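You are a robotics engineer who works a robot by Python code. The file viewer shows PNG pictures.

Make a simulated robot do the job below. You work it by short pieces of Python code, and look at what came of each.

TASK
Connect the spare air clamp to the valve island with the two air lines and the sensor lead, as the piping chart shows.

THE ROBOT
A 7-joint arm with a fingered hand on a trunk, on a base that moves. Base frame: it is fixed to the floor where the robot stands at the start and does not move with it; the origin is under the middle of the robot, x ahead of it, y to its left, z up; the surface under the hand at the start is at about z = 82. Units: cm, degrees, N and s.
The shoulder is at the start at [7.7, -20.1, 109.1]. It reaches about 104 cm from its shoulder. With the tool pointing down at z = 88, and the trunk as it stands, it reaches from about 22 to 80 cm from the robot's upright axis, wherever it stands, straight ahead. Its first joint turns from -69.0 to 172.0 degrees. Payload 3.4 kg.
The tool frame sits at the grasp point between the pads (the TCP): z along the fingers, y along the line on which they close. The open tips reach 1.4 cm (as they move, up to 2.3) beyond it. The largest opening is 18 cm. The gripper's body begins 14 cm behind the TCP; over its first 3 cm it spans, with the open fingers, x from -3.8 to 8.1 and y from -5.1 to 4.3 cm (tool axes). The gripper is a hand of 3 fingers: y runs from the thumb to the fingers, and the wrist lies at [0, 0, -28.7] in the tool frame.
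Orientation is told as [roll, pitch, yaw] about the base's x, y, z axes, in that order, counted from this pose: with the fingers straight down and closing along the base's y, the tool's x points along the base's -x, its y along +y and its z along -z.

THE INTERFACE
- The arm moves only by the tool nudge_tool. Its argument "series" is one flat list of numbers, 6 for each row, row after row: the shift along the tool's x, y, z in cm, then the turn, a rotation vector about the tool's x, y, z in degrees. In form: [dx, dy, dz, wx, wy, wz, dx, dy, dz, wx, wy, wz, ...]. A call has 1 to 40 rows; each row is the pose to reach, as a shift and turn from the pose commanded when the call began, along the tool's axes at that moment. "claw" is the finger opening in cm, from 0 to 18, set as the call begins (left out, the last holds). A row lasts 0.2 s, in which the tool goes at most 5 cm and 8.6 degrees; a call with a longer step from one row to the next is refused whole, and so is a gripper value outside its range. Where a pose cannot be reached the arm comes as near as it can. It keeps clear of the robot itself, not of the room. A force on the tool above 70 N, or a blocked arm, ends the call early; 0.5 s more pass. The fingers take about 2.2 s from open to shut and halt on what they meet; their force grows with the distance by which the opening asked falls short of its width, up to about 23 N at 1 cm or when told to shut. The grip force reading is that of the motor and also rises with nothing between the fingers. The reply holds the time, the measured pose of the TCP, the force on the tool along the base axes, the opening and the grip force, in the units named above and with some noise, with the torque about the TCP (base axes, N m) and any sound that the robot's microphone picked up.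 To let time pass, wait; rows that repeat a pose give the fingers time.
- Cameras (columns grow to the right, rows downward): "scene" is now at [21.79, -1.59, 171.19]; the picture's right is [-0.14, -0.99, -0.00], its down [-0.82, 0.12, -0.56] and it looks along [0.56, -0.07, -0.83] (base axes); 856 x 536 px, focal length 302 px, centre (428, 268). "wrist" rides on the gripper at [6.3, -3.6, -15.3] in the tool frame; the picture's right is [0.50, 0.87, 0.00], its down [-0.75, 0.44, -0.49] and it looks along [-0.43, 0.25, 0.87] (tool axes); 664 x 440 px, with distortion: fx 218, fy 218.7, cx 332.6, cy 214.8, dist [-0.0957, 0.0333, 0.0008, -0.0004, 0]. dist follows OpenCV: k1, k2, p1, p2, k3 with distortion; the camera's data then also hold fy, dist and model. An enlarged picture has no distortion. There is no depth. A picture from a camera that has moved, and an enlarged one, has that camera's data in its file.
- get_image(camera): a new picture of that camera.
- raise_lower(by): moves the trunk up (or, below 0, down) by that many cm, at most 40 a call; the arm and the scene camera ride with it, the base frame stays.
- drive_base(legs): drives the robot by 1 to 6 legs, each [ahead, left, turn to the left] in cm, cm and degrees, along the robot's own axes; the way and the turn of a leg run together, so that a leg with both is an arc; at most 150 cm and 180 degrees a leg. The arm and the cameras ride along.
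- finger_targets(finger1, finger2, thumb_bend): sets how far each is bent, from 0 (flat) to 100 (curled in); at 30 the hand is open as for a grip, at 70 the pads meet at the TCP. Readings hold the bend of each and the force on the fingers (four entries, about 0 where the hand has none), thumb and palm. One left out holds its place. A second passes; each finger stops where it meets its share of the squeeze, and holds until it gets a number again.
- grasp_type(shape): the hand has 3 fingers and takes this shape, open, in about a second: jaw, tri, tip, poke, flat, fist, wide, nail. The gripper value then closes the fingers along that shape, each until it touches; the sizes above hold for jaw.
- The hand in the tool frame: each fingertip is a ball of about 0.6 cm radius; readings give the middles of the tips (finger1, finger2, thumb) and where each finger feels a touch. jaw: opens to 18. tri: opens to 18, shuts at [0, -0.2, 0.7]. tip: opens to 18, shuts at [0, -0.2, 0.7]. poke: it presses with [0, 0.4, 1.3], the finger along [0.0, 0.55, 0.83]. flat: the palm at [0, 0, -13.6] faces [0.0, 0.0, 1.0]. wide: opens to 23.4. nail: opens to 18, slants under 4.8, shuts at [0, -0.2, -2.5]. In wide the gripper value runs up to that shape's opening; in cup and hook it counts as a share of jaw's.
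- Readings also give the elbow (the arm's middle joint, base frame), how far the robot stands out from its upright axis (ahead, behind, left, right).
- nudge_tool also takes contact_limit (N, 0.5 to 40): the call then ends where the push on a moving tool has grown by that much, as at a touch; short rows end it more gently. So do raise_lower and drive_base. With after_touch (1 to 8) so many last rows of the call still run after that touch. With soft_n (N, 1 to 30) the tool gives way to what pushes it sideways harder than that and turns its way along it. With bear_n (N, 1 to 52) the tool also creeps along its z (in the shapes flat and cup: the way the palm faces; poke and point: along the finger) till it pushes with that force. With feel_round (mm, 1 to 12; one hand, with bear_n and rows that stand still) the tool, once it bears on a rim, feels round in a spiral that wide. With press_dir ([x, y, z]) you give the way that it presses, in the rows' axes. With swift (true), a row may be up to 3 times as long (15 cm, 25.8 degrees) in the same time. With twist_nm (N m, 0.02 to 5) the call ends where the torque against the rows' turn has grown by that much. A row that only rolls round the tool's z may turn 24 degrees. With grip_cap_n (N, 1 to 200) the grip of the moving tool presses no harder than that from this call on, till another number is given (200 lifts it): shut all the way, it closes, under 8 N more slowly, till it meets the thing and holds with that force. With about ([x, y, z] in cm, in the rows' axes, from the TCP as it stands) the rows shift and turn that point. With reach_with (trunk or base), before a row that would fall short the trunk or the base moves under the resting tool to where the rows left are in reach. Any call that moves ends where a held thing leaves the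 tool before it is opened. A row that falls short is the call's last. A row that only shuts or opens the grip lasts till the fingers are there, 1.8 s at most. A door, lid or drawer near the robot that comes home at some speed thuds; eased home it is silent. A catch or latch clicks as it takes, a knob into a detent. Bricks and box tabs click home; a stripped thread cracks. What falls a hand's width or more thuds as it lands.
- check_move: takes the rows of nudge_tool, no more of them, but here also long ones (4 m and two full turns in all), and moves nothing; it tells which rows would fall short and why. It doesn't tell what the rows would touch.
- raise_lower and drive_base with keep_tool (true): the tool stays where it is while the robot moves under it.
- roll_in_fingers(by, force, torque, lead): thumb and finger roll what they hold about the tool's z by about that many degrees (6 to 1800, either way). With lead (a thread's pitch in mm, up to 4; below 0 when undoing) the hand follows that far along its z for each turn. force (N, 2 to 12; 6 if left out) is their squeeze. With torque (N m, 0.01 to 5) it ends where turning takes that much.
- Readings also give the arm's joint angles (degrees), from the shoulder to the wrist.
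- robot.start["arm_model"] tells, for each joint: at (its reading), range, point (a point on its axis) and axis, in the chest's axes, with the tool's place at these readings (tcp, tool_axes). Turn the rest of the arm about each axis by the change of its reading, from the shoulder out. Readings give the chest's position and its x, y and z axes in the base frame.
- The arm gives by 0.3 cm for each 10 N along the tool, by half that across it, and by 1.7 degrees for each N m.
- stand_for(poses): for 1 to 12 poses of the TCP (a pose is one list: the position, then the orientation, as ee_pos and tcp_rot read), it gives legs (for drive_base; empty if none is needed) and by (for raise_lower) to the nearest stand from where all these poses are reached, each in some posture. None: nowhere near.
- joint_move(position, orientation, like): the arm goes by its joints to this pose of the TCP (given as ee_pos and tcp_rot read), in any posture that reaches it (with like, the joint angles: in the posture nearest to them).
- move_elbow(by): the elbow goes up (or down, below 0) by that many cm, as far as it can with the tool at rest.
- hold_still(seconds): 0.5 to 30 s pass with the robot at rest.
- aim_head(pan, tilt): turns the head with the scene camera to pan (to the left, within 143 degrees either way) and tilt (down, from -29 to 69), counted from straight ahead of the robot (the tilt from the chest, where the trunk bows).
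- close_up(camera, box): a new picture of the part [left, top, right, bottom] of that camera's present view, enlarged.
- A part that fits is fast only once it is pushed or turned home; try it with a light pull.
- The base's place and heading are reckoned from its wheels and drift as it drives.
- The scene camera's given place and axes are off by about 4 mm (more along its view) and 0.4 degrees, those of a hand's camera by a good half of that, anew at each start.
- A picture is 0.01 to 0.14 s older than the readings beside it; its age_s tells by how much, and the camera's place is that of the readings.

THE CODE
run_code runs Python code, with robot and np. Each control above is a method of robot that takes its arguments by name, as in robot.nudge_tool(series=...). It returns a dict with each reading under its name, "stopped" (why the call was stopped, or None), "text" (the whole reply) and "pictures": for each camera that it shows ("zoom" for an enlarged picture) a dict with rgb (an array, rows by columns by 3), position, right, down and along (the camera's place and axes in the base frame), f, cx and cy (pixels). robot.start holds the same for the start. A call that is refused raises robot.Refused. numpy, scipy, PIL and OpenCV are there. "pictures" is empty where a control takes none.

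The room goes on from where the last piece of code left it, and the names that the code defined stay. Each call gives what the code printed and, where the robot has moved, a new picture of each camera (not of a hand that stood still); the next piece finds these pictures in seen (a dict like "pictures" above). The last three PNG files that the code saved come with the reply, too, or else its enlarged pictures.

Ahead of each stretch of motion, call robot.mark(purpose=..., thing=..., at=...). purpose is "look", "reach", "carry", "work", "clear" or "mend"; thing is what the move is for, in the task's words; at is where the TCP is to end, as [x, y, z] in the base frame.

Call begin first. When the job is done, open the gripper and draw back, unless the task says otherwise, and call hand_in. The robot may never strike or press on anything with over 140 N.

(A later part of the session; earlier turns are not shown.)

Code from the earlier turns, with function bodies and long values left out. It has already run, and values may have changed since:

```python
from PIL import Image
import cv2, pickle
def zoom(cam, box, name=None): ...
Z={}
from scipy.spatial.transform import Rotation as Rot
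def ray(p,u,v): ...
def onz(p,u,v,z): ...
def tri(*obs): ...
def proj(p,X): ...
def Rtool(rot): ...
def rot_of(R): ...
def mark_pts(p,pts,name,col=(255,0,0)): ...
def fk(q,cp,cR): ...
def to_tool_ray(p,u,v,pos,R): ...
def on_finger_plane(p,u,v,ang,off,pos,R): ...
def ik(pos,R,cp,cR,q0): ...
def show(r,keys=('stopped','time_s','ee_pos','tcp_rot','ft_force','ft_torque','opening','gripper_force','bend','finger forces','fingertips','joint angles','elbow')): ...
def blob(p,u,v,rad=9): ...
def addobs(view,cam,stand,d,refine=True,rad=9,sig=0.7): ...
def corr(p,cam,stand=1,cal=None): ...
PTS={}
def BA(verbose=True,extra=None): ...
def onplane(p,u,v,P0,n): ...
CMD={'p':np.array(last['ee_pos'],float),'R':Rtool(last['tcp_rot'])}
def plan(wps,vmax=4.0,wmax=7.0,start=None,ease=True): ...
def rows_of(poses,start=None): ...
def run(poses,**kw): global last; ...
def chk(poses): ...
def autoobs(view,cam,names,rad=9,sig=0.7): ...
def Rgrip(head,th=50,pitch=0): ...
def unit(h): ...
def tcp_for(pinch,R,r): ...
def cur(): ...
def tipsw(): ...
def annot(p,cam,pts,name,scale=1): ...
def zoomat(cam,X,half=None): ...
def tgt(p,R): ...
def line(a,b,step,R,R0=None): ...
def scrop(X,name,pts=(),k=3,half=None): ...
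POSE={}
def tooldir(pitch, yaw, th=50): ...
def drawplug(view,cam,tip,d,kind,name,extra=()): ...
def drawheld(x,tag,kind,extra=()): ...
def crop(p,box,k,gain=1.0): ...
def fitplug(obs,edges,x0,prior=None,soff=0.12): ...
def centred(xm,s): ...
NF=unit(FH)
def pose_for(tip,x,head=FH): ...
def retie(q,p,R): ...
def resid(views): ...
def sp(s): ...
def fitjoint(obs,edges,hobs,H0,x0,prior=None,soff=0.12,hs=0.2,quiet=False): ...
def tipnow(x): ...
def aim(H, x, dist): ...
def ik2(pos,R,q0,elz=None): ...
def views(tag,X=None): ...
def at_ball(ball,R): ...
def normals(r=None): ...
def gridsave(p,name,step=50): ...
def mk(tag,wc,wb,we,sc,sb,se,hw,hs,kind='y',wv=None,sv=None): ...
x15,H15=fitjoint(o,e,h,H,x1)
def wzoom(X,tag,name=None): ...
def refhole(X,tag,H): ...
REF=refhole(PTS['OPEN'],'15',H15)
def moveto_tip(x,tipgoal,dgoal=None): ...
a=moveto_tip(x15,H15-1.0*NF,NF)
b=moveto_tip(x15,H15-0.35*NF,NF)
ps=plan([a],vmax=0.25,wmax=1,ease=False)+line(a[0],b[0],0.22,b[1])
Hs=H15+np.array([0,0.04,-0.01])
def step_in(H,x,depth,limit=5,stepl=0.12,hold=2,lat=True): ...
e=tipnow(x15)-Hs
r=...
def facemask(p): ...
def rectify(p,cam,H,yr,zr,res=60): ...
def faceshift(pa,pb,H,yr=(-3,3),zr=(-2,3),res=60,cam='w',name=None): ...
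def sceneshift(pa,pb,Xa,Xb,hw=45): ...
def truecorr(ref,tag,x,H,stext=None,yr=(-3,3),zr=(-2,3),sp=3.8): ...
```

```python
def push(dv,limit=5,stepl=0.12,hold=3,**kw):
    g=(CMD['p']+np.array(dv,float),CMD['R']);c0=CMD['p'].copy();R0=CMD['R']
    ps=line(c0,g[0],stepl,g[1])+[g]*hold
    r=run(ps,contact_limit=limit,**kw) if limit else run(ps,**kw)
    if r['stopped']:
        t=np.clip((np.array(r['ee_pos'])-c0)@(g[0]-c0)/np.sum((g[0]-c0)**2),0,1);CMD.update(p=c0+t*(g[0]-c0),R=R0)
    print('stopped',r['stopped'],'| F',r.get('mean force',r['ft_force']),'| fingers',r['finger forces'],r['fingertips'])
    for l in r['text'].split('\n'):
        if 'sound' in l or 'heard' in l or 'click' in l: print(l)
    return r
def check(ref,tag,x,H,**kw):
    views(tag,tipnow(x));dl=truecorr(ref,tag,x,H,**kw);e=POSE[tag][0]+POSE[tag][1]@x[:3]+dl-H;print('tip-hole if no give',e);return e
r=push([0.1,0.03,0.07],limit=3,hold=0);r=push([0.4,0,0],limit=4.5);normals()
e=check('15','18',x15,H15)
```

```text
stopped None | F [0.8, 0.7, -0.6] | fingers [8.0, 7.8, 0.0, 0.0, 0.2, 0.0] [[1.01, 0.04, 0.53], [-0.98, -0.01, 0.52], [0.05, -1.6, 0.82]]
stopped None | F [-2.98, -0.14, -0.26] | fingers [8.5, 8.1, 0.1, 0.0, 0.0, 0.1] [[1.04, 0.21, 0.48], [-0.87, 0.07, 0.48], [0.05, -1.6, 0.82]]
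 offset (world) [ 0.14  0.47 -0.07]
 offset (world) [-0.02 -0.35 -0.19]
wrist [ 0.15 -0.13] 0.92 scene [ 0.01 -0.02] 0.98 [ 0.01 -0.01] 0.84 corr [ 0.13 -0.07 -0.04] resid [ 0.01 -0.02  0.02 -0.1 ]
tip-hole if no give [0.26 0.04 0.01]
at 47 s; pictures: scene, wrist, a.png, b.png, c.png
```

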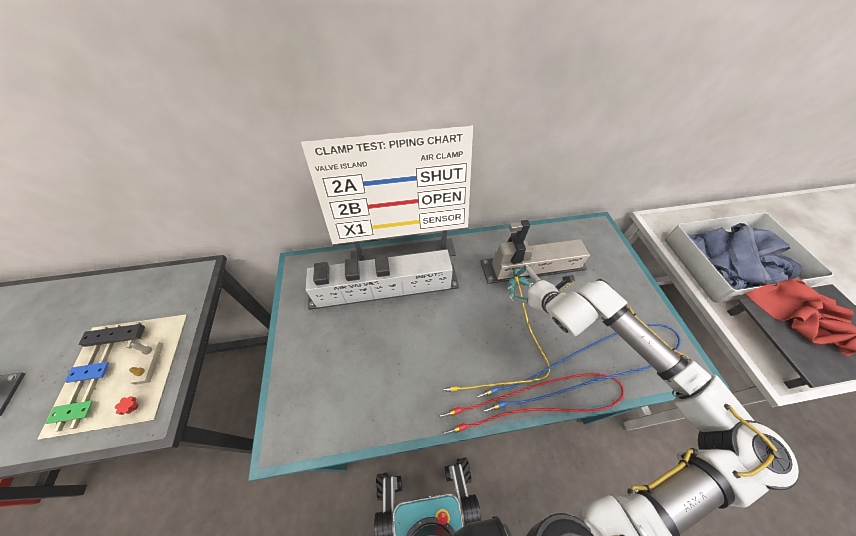

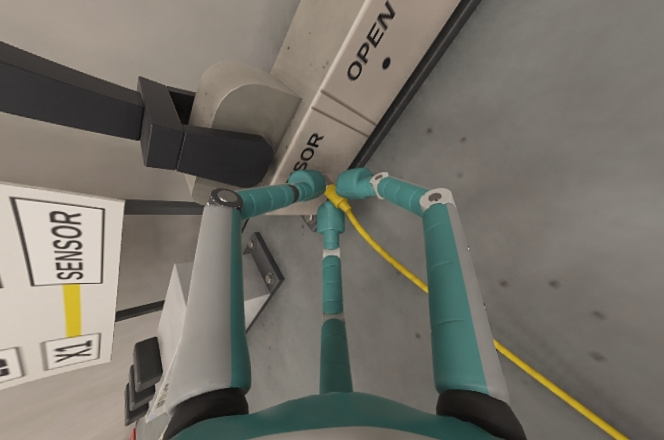

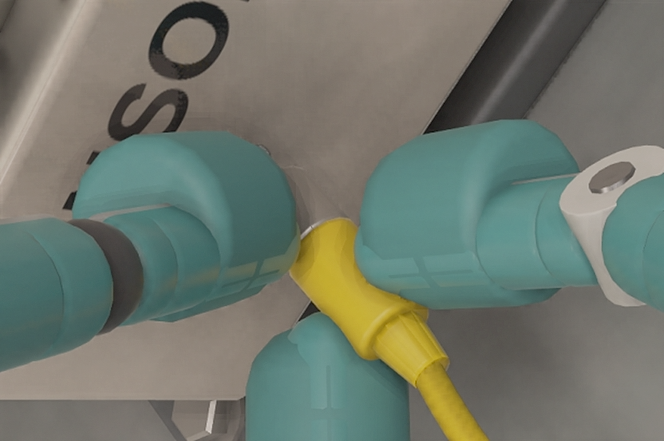

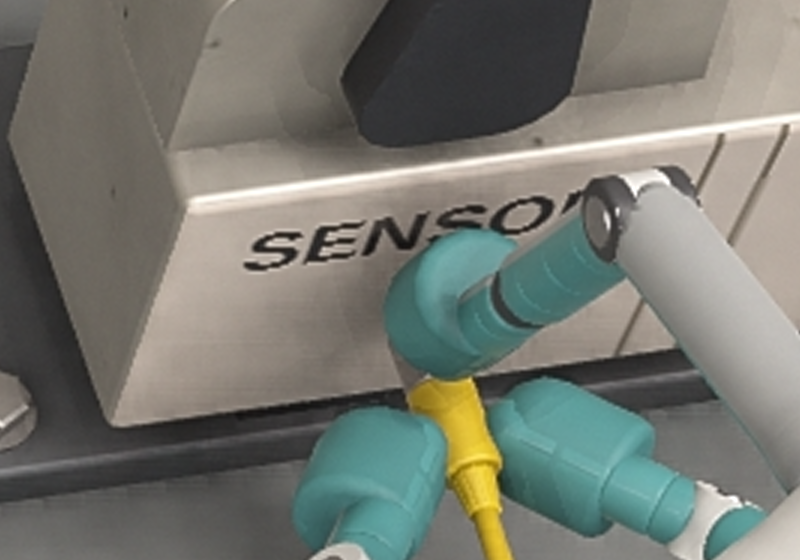

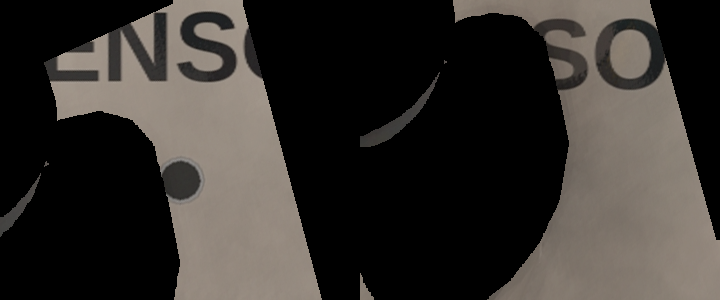

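```python
r=push([0.28,0,0.03],limit=4.5);normals()
e=check('15','19',x15,H15)
```

```text
stopped None | F [-4.75, -0.04, -0.24] | fingers [8.6, 8.2, 0.1, 0.0, 0.0, 0.0] [[1.04, 0.29, 0.53], [-0.99, 0.27, 0.46], [0.05, -1.6, 0.82]]
 offset (world) [ 0.08  0.38 -0.02]
 offset (world) [ 0.14 -0.33 -0.12]
wrist [ 0.03 -0.07] 0.87 scene [-0.09  0.17] 0.97 [-0.   -0.01] 0.88 corr [ 0.06  0.02 -0.05] resid [ 0.02 -0.05  0.03 -0.2 ]
tip-hole if no give [ 0.43 -0.05  0.04]
at 48 s; pictures: scene, wrist, a.png, b.png, c.png
```

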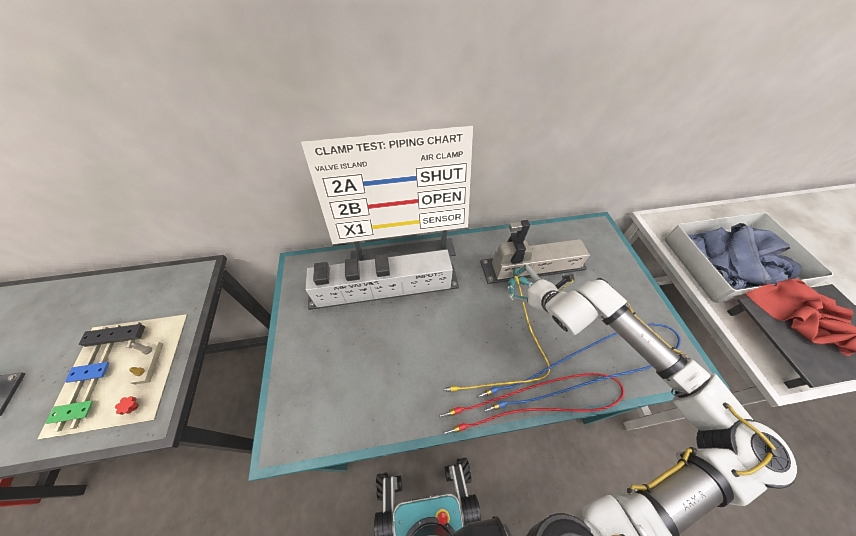

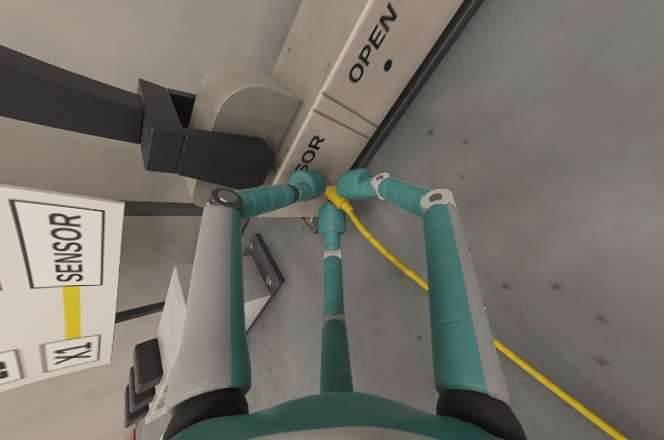

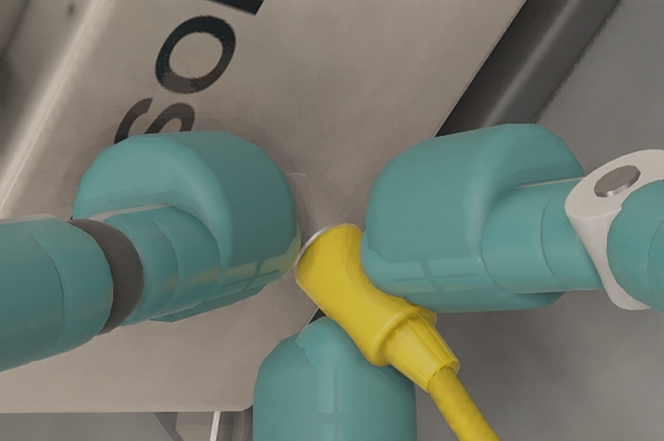

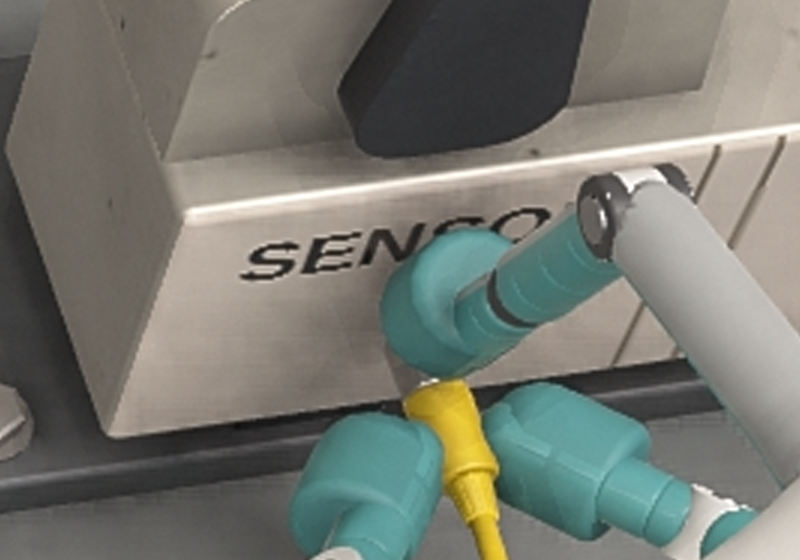

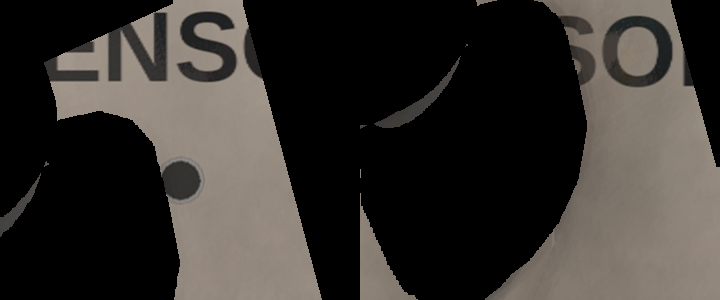

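```python
r=push([0.3,0,0.22],limit=4.5,stepl=0.1);normals()
e=check('15','20',x15,H15)
```

```text
stopped None | F [-6.99, -0.07, -0.35] | fingers [8.7, 8.5, 0.0, 0.0, 0.0, 0.0] [[1.04, 0.29, 0.53], [-0.99, 0.27, 0.46], [0.05, -1.6, 0.82]]
 offset (world) [-0.01  0.52 -0.18]
 offset (world) [ 0.08 -0.4  -0.19]
wrist [ 0.03 -0.05] 0.81 scene [0.04 0.3 ] 0.96 [-0.   -0.01] 0.87 corr [-0.07 -0.04  0.06] resid [ 0.03 -0.07  0.03 -0.29]
tip-hole if no give [ 0.57 -0.07  0.26]
at 50 s; pictures: scene, wrist, a.png, b.png, c.png
```

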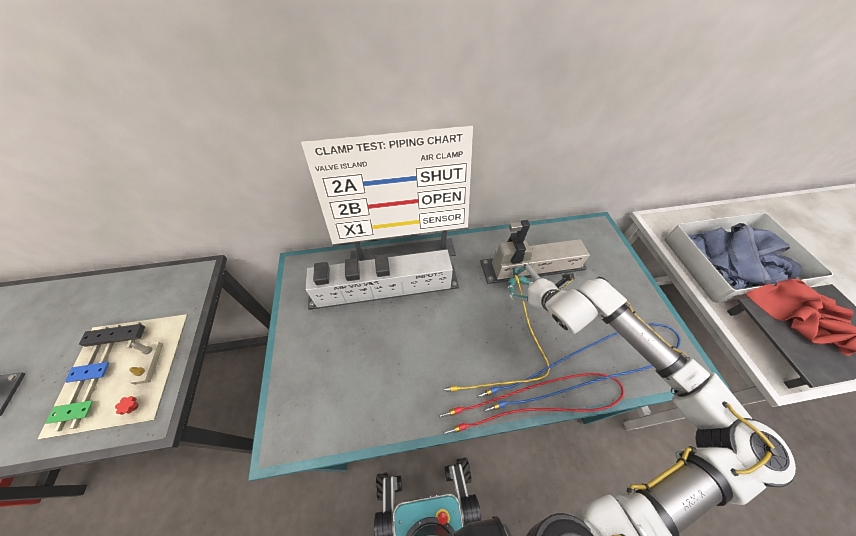

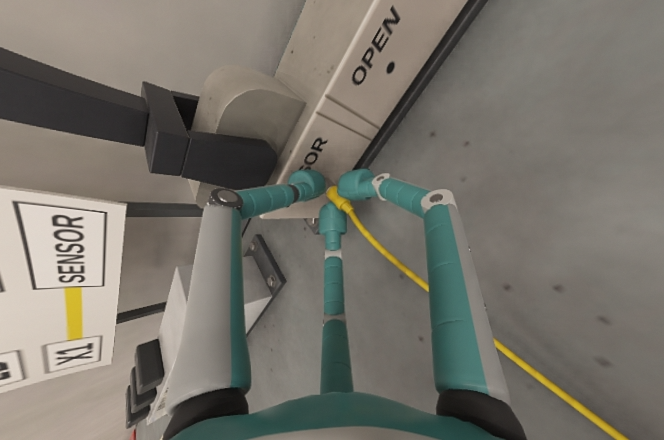

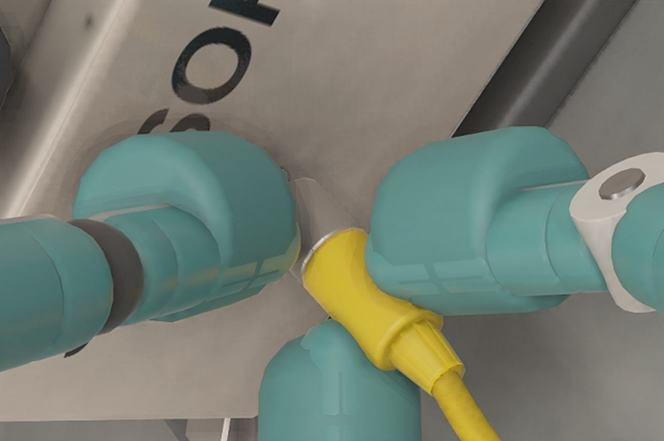

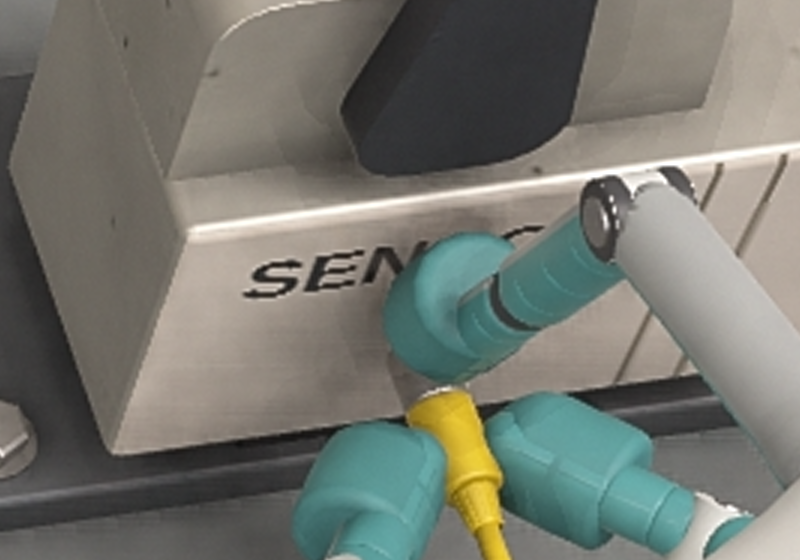

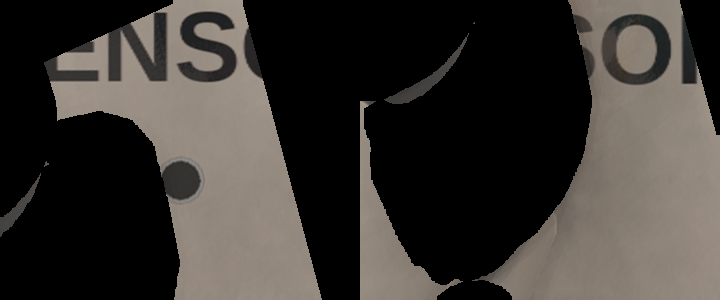

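```python
r=push([0.35,0,0.05],limit=5,stepl=0.1);normals()
e=check('15','21',x15,H15)
```

```text
stopped None | F [-8.79, -0.3, -0.13] | fingers [8.6, 8.7, 0.1, 0.0, 0.0, 0.1] [[0.89, 0.56, 0.62], [-1.0, 0.41, 0.5], [0.05, -1.6, 0.82]]
 offset (world) [0.02 0.23 0.05]
 offset (world) [ 0.04 -0.35 -0.1 ]
wrist [ 0.08 -0.1 ] 0.6 scene [-0.03  0.42] 0.94 [ 0.01 -0.01] 0.83 corr [ 0.03 -0.02 -0.04] resid [ 0.05 -0.11  0.05 -0.44]
tip-hole if no give [ 0.76 -0.08  0.31]
at 52 s; pictures: scene, wrist, a.png, b.png, c.png
```

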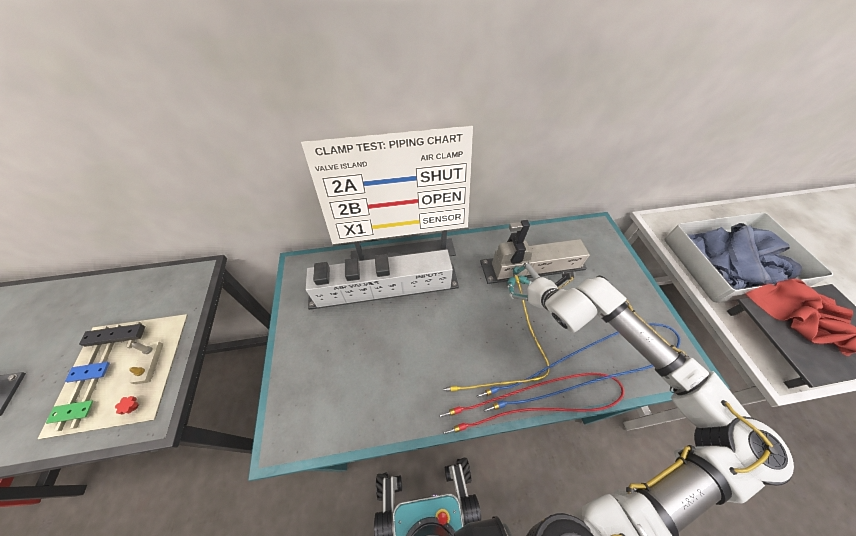

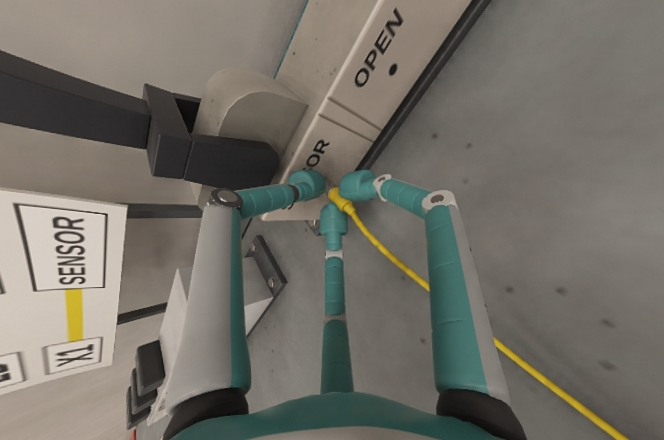

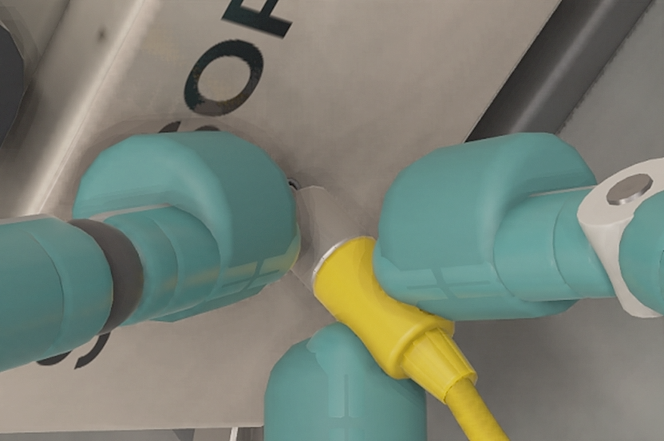

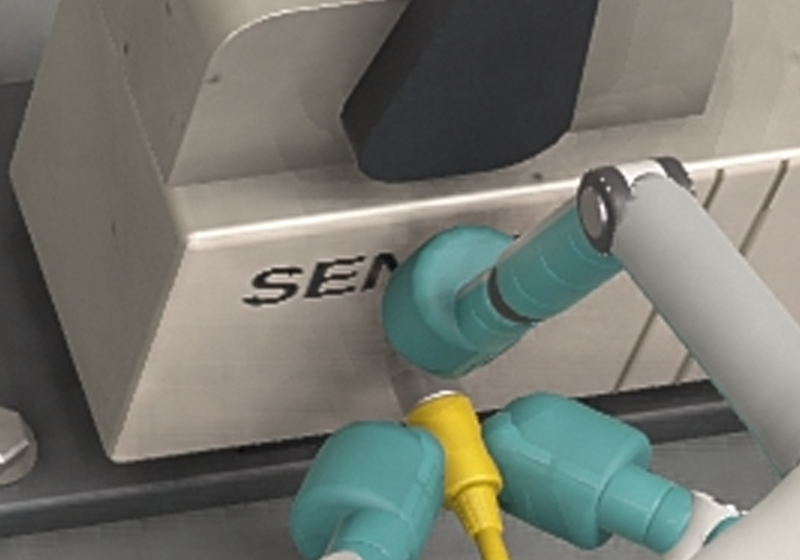

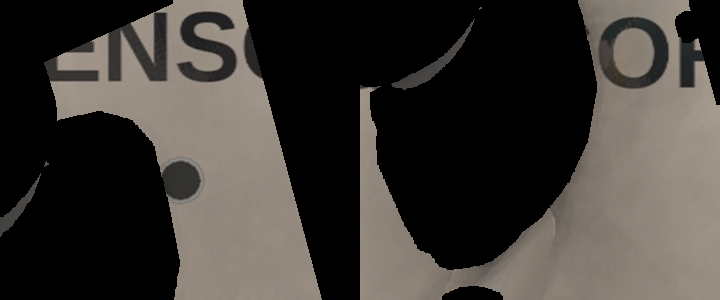

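```python
def rear_depth(ref,tag,H,we,se,L=4.76,stext=np.array([0,3.5,3.]),yr=(-3,3),zr=(-2,3),ws=None):
    s,c=faceshift(Z['w'+ref],Z['w'+tag],H,yr,zr) if ws is None else (np.array(ws),1)
    qw=corr(Z['w'+tag],'w');sv=np.array([-NF[1],NF[0],0]);qw['position']=qw['position']-s[0]*sv-s[1]*np.array([0,0,1.])
    T=H+stext;s2,c2=sceneshift(Z['s'+ref],Z['s'+tag],T,T);qs=corr(Z['s'+tag],'s')
    qs['position']=qs['position']-(s2[0]+SOFF[0])*qs['right']-(s2[1]+SOFF[1])*qs['down']
    E,e=tri((qw,we[0]+.5,we[1]+.5),(qs,se[0]+.5,se[1]+.5));print(tag,'rear-hole',E-H,e,'depth %.2f'%(L-np.linalg.norm(E-H)),round(c,2),round(c2,2))
SOFF=np.array([-0.01,0.17])
for t,we,se in [('15',(423,367),(481,504)),('17',(423,367),(475,506)),('18',(432,372),(485,511)),('19',(443,378),(482,511)),('20',(448,383),(487,527)),('21',(460,387),(485,530))]:
    rear_depth('15',t,H15,we,se)
ims=[]
for t in ('17','18','19','20','21'):
    q=corr(Z['s'+t],'s');u=np.round(proj(q,H15)).astype(int)
    ims.append(cv2.copyMakeBorder(Z['s'+t]['rgb'],0,100,0,0,cv2.BORDER_REPLICATE)[u[1]-20:u[1]+290,u[0]-50:u[0]+130])
Image.fromarray(cv2.resize(np.hstack(ims),None,fx=1.5,fy=1.5,interpolation=cv2.INTER_CUBIC)).save('a.png')
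```

```text
15 rear-hole [-6.12  0.04 -0.39] [0.0, 0.0] depth -1.38 1.0 1.0
17 rear-hole [-4.94 -0.09 -0.17] [0.02, 0.02] depth -0.18 0.95 0.96
18 rear-hole [-4.57 -0.02 -0.17] [0.05, 0.05] depth 0.19 0.92 0.96
19 rear-hole [-4.42 -0.11 -0.2 ] [0.12, 0.12] depth 0.34 0.87 0.99
20 rear-hole [-4.38 -0.11 -0.05] [0.04, 0.04] depth 0.38 0.81 0.99
21 rear-hole [-4.27 -0.13 -0.17] [0.06, 0.06] depth 0.49 0.6 0.98
at 52 s; pictures: a.png
```

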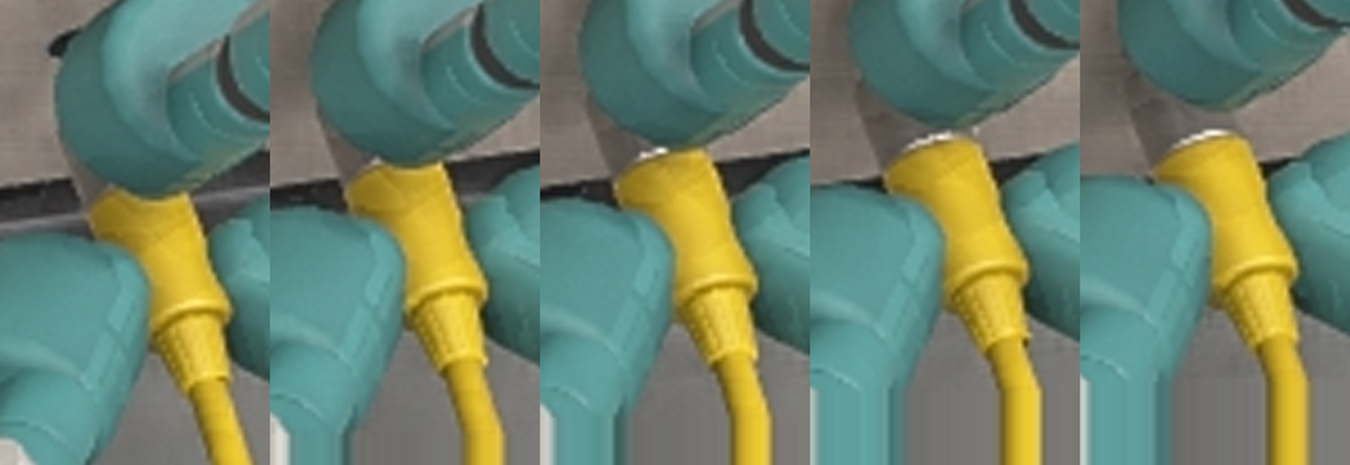

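```python
r=robot.finger_targets(thumb_bend=68.5);last=r;print(r['finger forces'],r['fingertips'],r['mean force'])
r=push([0.35,0,0.12],limit=5,stepl=0.1);normals()
views('22',tipnow(x15))
```

```text
[7.9, 8.0, 0.0, 0.0, 0.1, 0.0] [[0.89, 0.56, 0.62], [-0.95, 0.44, 0.49], [0.03, -1.13, 0.76]] [-8.57, -0.37, -0.15]
stopped None | F [-6.12, -0.2, 0.48] | fingers [7.8, 7.2, 0.0, 0.0, 0.1, 0.0] [[0.94, 0.39, 0.48], [-0.78, 0.44, 0.48], [0.03, -1.13, 0.76]]
 offset (world) [ 0.15  0.49 -0.49]
 offset (world) [ 0.26 -0.2  -0.42]
at 54 s; pictures: scene, wrist, a.png, b.png
```

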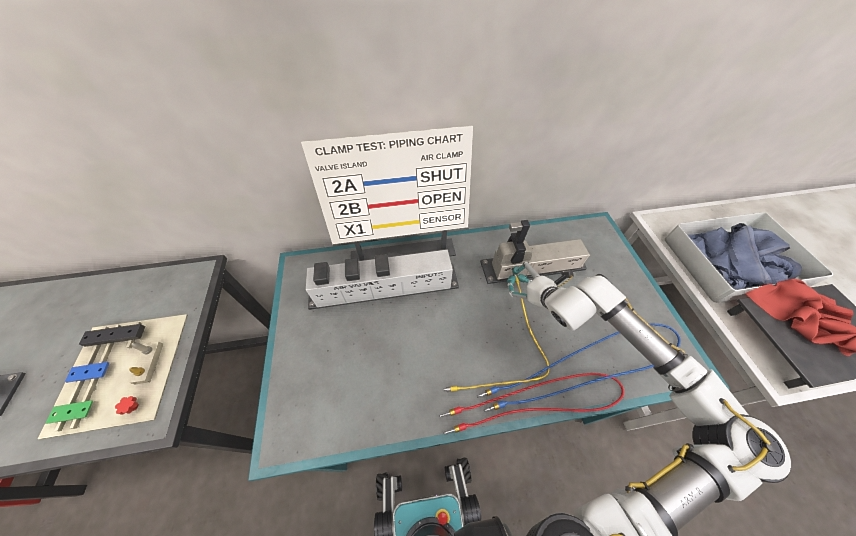

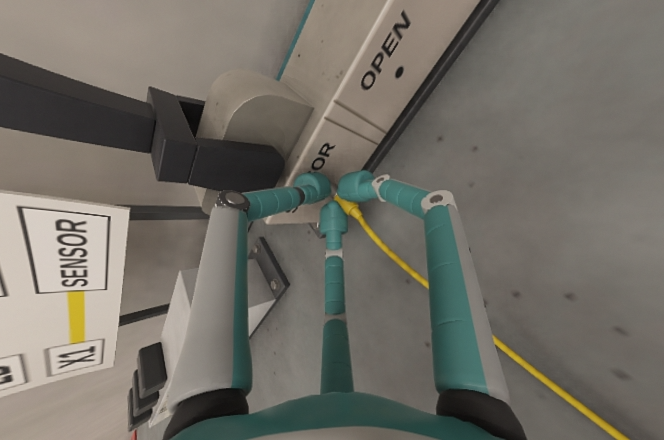

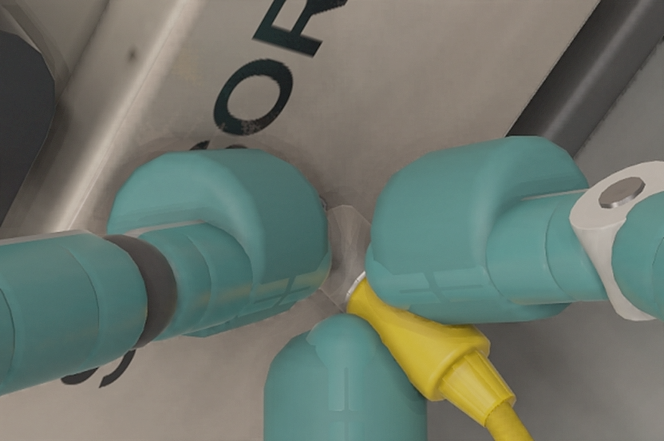

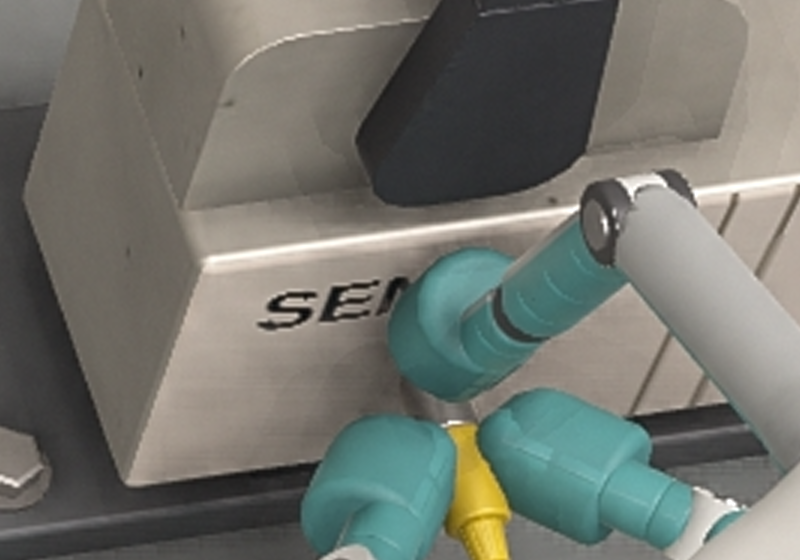

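```python
Z['s22']=scrop(H15-1.5*NF,'b.png')
Z['w22b']=retie(zoom('wrist',[290,160,401,234]),*POSE['22']);Image.fromarray(Z['w22b']['rgb']).save('a.png')
print(CMD['p'],cur()[0],tipsw()-H15)
```

```text
[80.51 -5.4  89.26] [80.2  -5.31 88.83] [[-2.31 -0.97  0.31]
 [-2.42  0.74  0.26]
 [-1.14 -0.01  1.26]]
at 54 s; pictures: b.png, a.png
```

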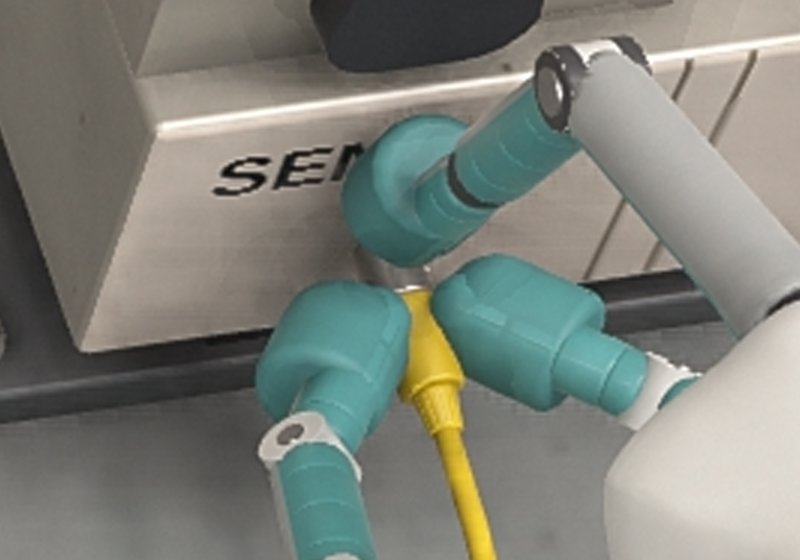

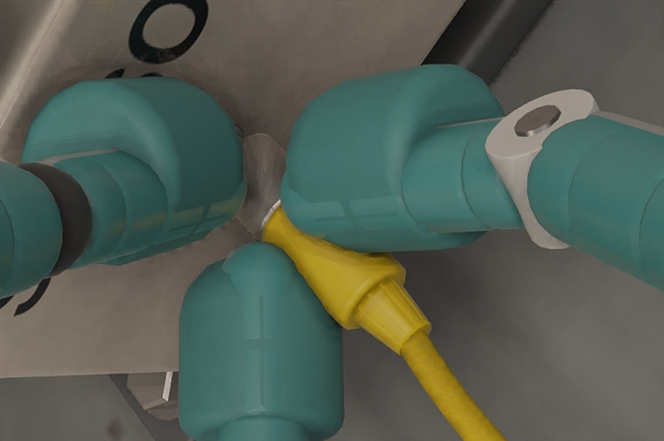

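```python
rear_depth('15','22',H15,(500,414),(448,430),ws=(0.05,-0.08))
robot.mark(purpose='mend',thing='sensor lead',at=list(cur()[0]-[0.6,0,0.2]))
r=push([-0.55,0,-0.2],limit=None,stepl=0.15);normals()
views('23',H15-1.5*NF)
```

```text
22 rear-hole [-4.31 -0.09 -0.42] [0.07, 0.07] depth 0.43 1 0.96
stopped None | F [0.16, -0.43, -0.07] | fingers [7.3, 6.6, 0.1, 0.1, 0.0, 0.0] [[0.91, 0.17, 0.46], [-0.83, 0.02, 0.47], [0.03, -1.13, 0.76]]
 offset (world) [ 0.18  0.28 -0.48]
 offset (world) [ 0.16 -0.21 -0.48]
at 56 s; pictures: scene, wrist, a.png, b.png
```

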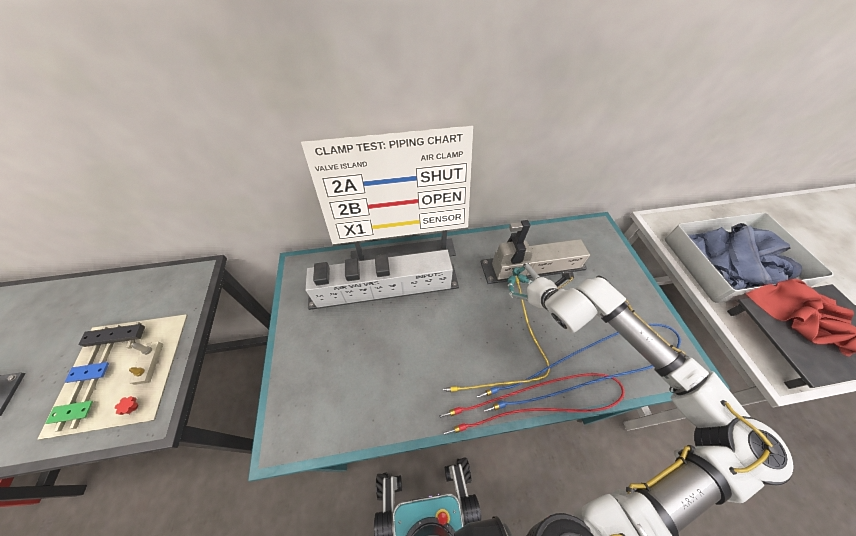

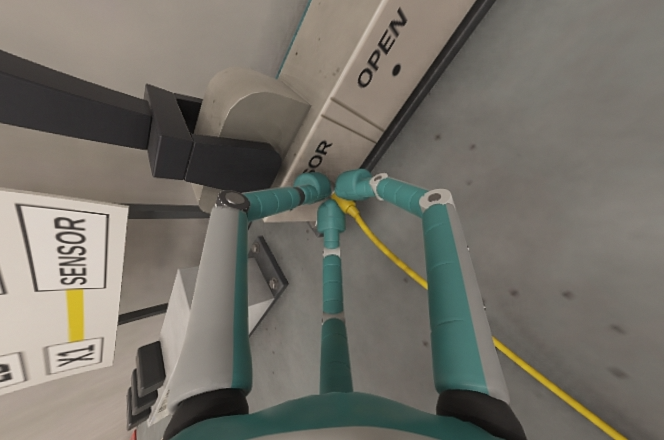

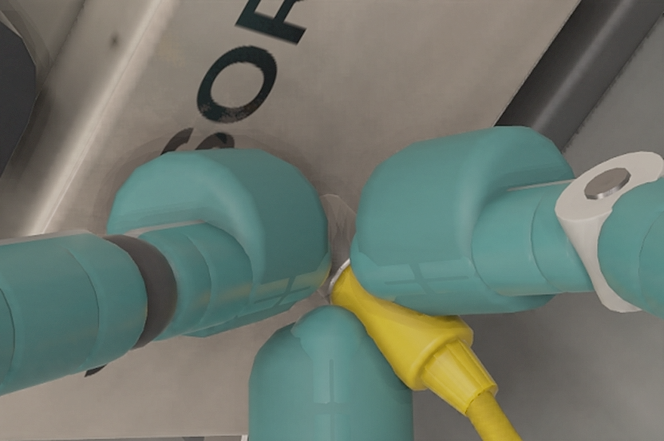

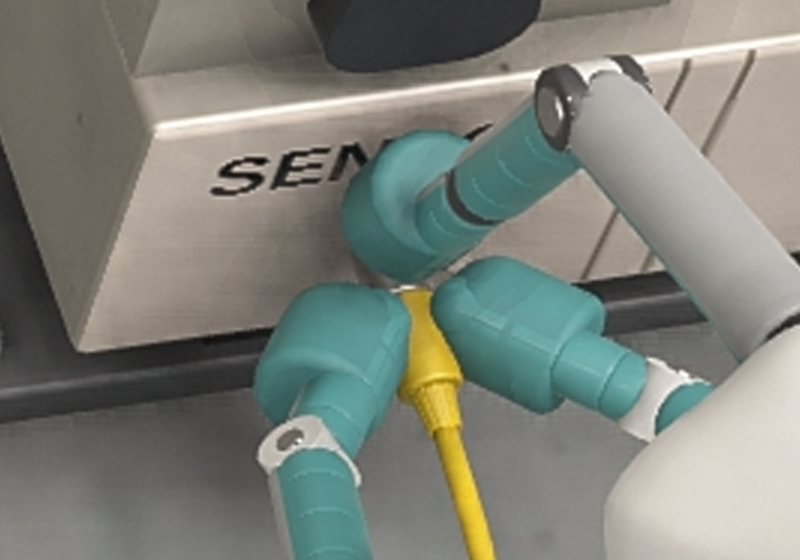

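```python
g=CMD['p']+CMD['R']@np.array([0,-0.55,0])
ps=line(CMD['p'],g,0.19,CMD['R'])+[(g,CMD['R'])]*2
r=run(ps,claw=2.1);show(r);print(tipsw()-H15)
views('24',H15-1.5*NF)
```

```text
stopped : None
time_s : 56.7
ee_pos : [80.26, -5.36, 89.19]
tcp_rot : [-48.9, 0.0, 92.5]
ft_force : [-0.6, 0.5, 0.2]
ft_torque : [0.05, 0.0, -0.04]
opening : 1.95
gripper_force : 0.2
bend : [66.0, 66.0, 66.0]
finger forces : [0.0, 0.0, 0.0, 0.1, 0.5, 0.0]
fingertips : [[1.46, 0.69, 0.76], [-1.43, 0.67, 0.73], [0.01, -1.63, 0.69]]
joint angles : [88.8, 80.2, -73.7, 107.3, -114.1, 50.8, 31.2]
elbow : [27.69, -23.99, 108.38]
[[-2.21 -1.54  0.25]
 [-2.35  1.34  0.29]
 [-0.81 -0.03  2.05]]
at 57 s; pictures: scene, wrist, a.png, b.png
```

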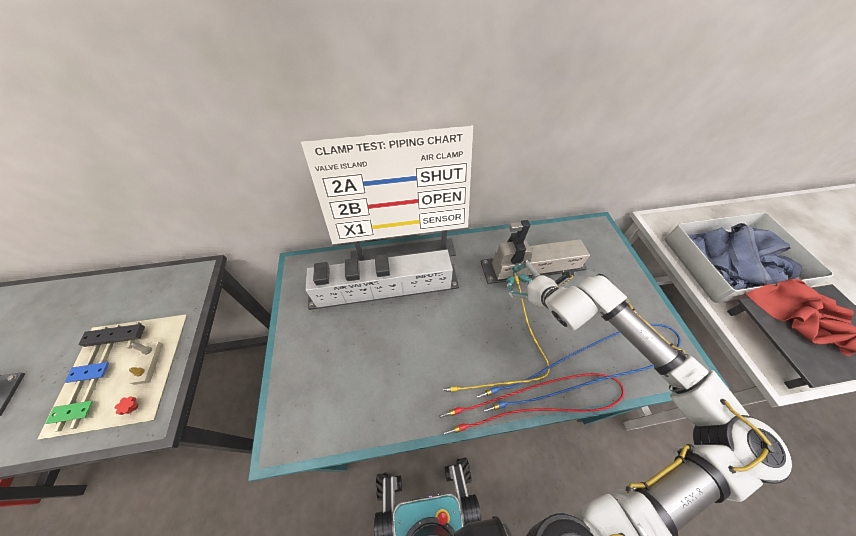

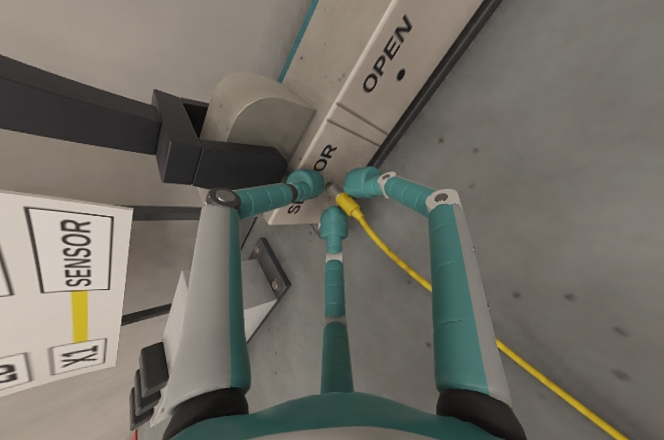

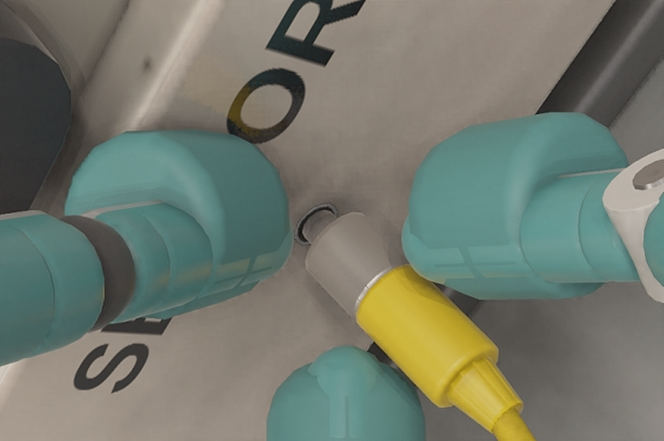

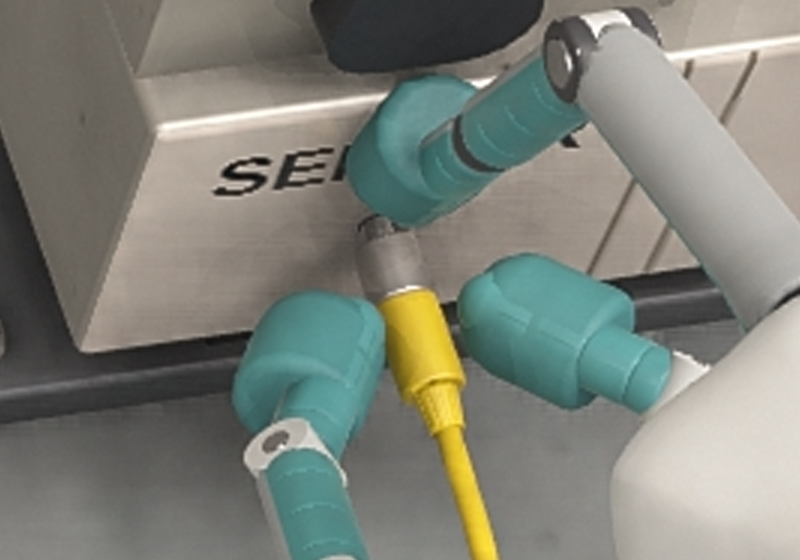

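```python
dl=truecorr('15','24',x15,H15) if False else None
s,c=faceshift(Z['w15'],Z['w24'],H15);print('wrist face shift',s,c)
Hc=np.array([82.6,-5.25,87.87])   # mean of the estimates of this hole
print('cmd - reading',CMD['p']-cur()[0])
Rt=Rgrip(0.5,66)
cross=Hc+np.array([-3.46,-0.08,-0.3])
tp=cross-Rt@np.array([0,0.11,0.7]);off=np.array([0.15,0,0.25])
ps=plan([(CMD['p']+[-0.7,0,-0.15],Rgrip(2,54)),(tp+off+[0,0,0.55],Rgrip(1,62)),(tp+off,Rt)],vmax=0.4,wmax=2.5)
robot.mark(purpose='mend',thing='sensor lead',at=list(tp))
r=run(ps,contact_limit=2.5);show(r);print(tipsw()-Hc, 'target',tp)
views('25',H15-1.5*NF)
```

```text
wrist face shift [ 0.03 -0.07] 0.7127094268798828
cmd - reading [ 0.06 -0.03  0.28]
stopped : None
time_s : 59.0
ee_pos : [78.74, -5.3, 87.91]
tcp_rot : [-65.9, 0.1, 90.4]
ft_force : [0.6, -0.2, 0.4]
ft_torque : [0.01, -0.01, -0.04]
opening : 2.06
gripper_force : 0.1
bend : [65.0, 65.0, 66.0]
finger forces : [0.1, 0.0, 0.1, 0.0, 0.0, 0.1]
fingertips : [[1.48, 0.75, 0.79], [-1.47, 0.87, 0.7], [0.01, -1.63, 0.69]]
joint angles : [80.6, 86.4, -75.2, 121.0, -149.4, 38.5, 63.5]
elbow : [23.37, -24.92, 108.22]
[[-3.43 -1.53 -0.96]
 [-3.59  1.42 -1.04]
 [-2.56 -0.05  1.25]] target [78.55 -5.34 87.96]
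at 59 s; pictures: scene, wrist, a.png, b.png
```

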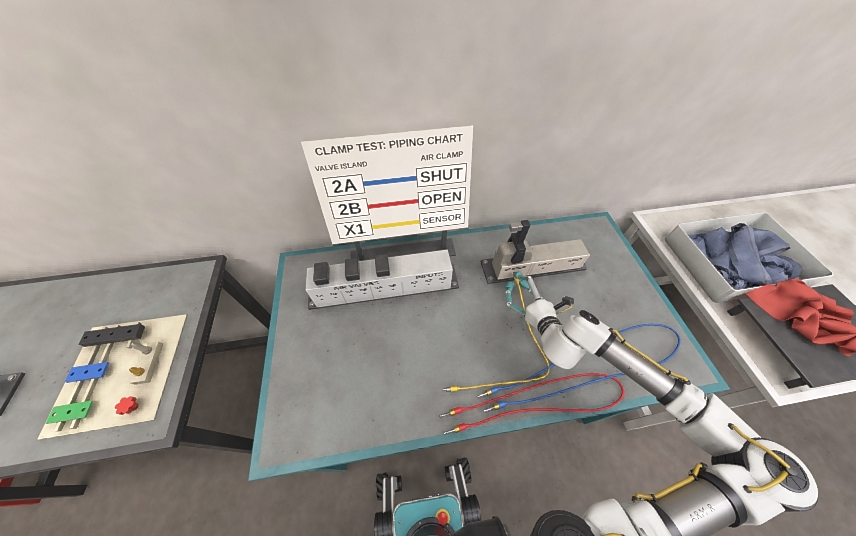

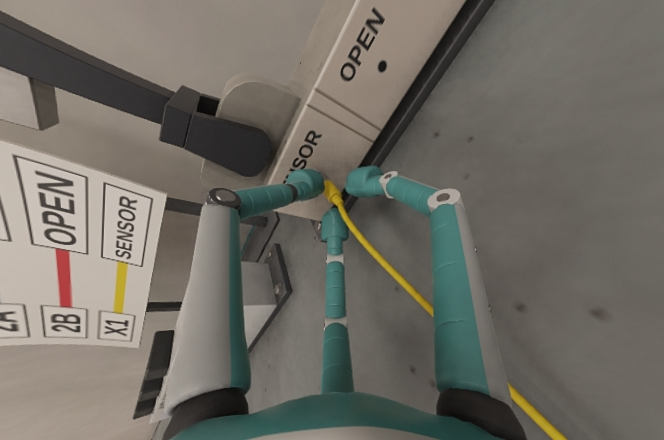

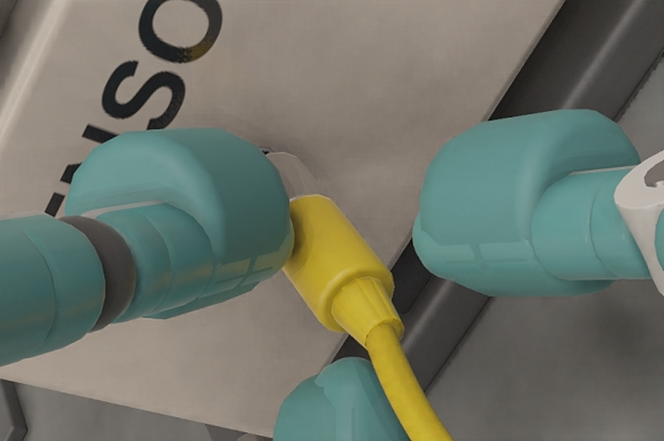

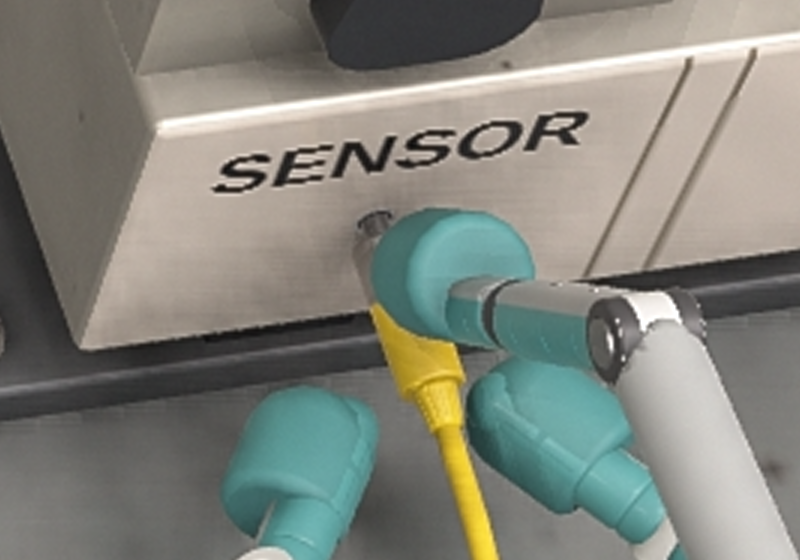

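```python
def intool(tag,we,se,wv=None,sv=None):
    E,e=tri((corr(Z[wv or 'w'+tag],'w'),we[0]+.5,we[1]+.5),(corr(Z[sv or 's'+tag],'s'),se[0]+.5,se[1]+.5));p,R=POSE[tag]
    return E,R.T@(E-p),e
E,Et,e=intool('25',(383,335),(448,427));print(E-Hc,Et,e)
d=np.array([4.31,0.09,0.42]);d/=np.linalg.norm(d);dt=POSE['25'][1].T@d
k=(0.7-Et[2])/dt[2];print('axis crosses tip plane at',Et+k*dt,'s=',4.76-k)
drawplug('w25','w',E+4.76*d,d,'y','a.png',list(tipsw()))
```

```text
[-4.3  -0.07 -0.32] [ 0.02  0.5  -0.25] [0.07, 0.07]
axis crosses tip plane at [ 0.   -0.04  0.7 ] s= 3.665270994887365
at 59 s; pictures: a.png
```

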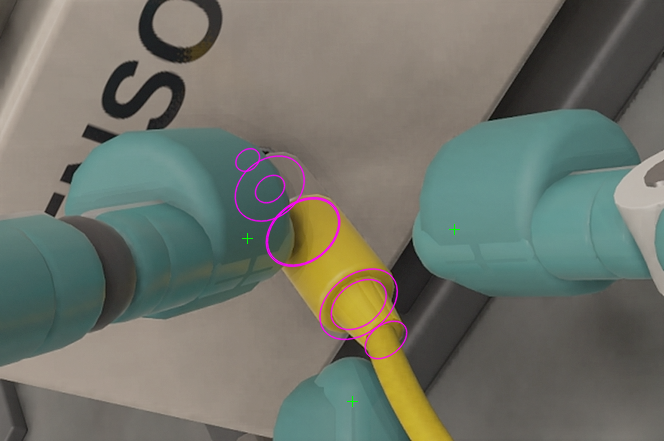

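```python
g=CMD['p']+np.array([-0.17,0,0.22])
r=run([(g,CMD['R'])]*5,claw=0);print(r['text']);normals();print(tipsw()-Hc)
views('26',H15-1.5*NF)
```

```text
time_s: 60.5
ee_pos: [78.59, -5.32, 88.12]
tcp_rot: [-65.9, 0.1, 90.4]
ft_force: [-2.5, 0.9, 1.6]
mean force: [-0.9, 0.08, 0.73]
ft_torque: [0.0, -0.01, 0.02]
opening: 0.85
gripper_force: 5.3
shape: jaw
bend: [68.0, 69.0, 68.0]
finger forces: [6.4, 5.8, 0.0, 0.0, 6.8, 0.1]
fingertips: [[0.94, 0.62, 0.68], [-0.76, 0.47, 0.6], [0.08, -0.83, 0.62]]
touch: [[0.54, 0.37, 0.85], [-0.5, 0.33, 0.94], [0.09, -0.46, 0.75]]
joint angles: [80.7, 86.7, -75.0, 121.4, -149.0, 38.7, 63.3]
elbow: [23.16, -24.91, 108.42]
joints allow a turn about the tool's z of: [110.0, -230.0]
trunk travel left (down, up): [-20.2, 34.0]
robot x, y, heading: [10.93, 33.36, -0.4]
stands out: [69.6, 27.3, 26.3, 66.2]
chest position: [16.84, 32.85, 109.63]
chest axes: [[0.9818, -0.0051, -0.1901], [0.0063, 1.0, 0.0057], [0.19, -0.0068, 0.9818]]
head pan, tilt: [-7.9, 55.6]
 offset (world) [0.25 0.4  0.16]
 offset (world) [ 0.37 -0.26 -0.01]
 offset (world) [-0.03 -0.01 -0.39]
[[-3.64 -1.01 -0.59]
 [-3.66  0.69 -0.43]
 [-3.1  -0.14  0.75]]
at 60 s; pictures: scene, wrist, a.png, b.png
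```

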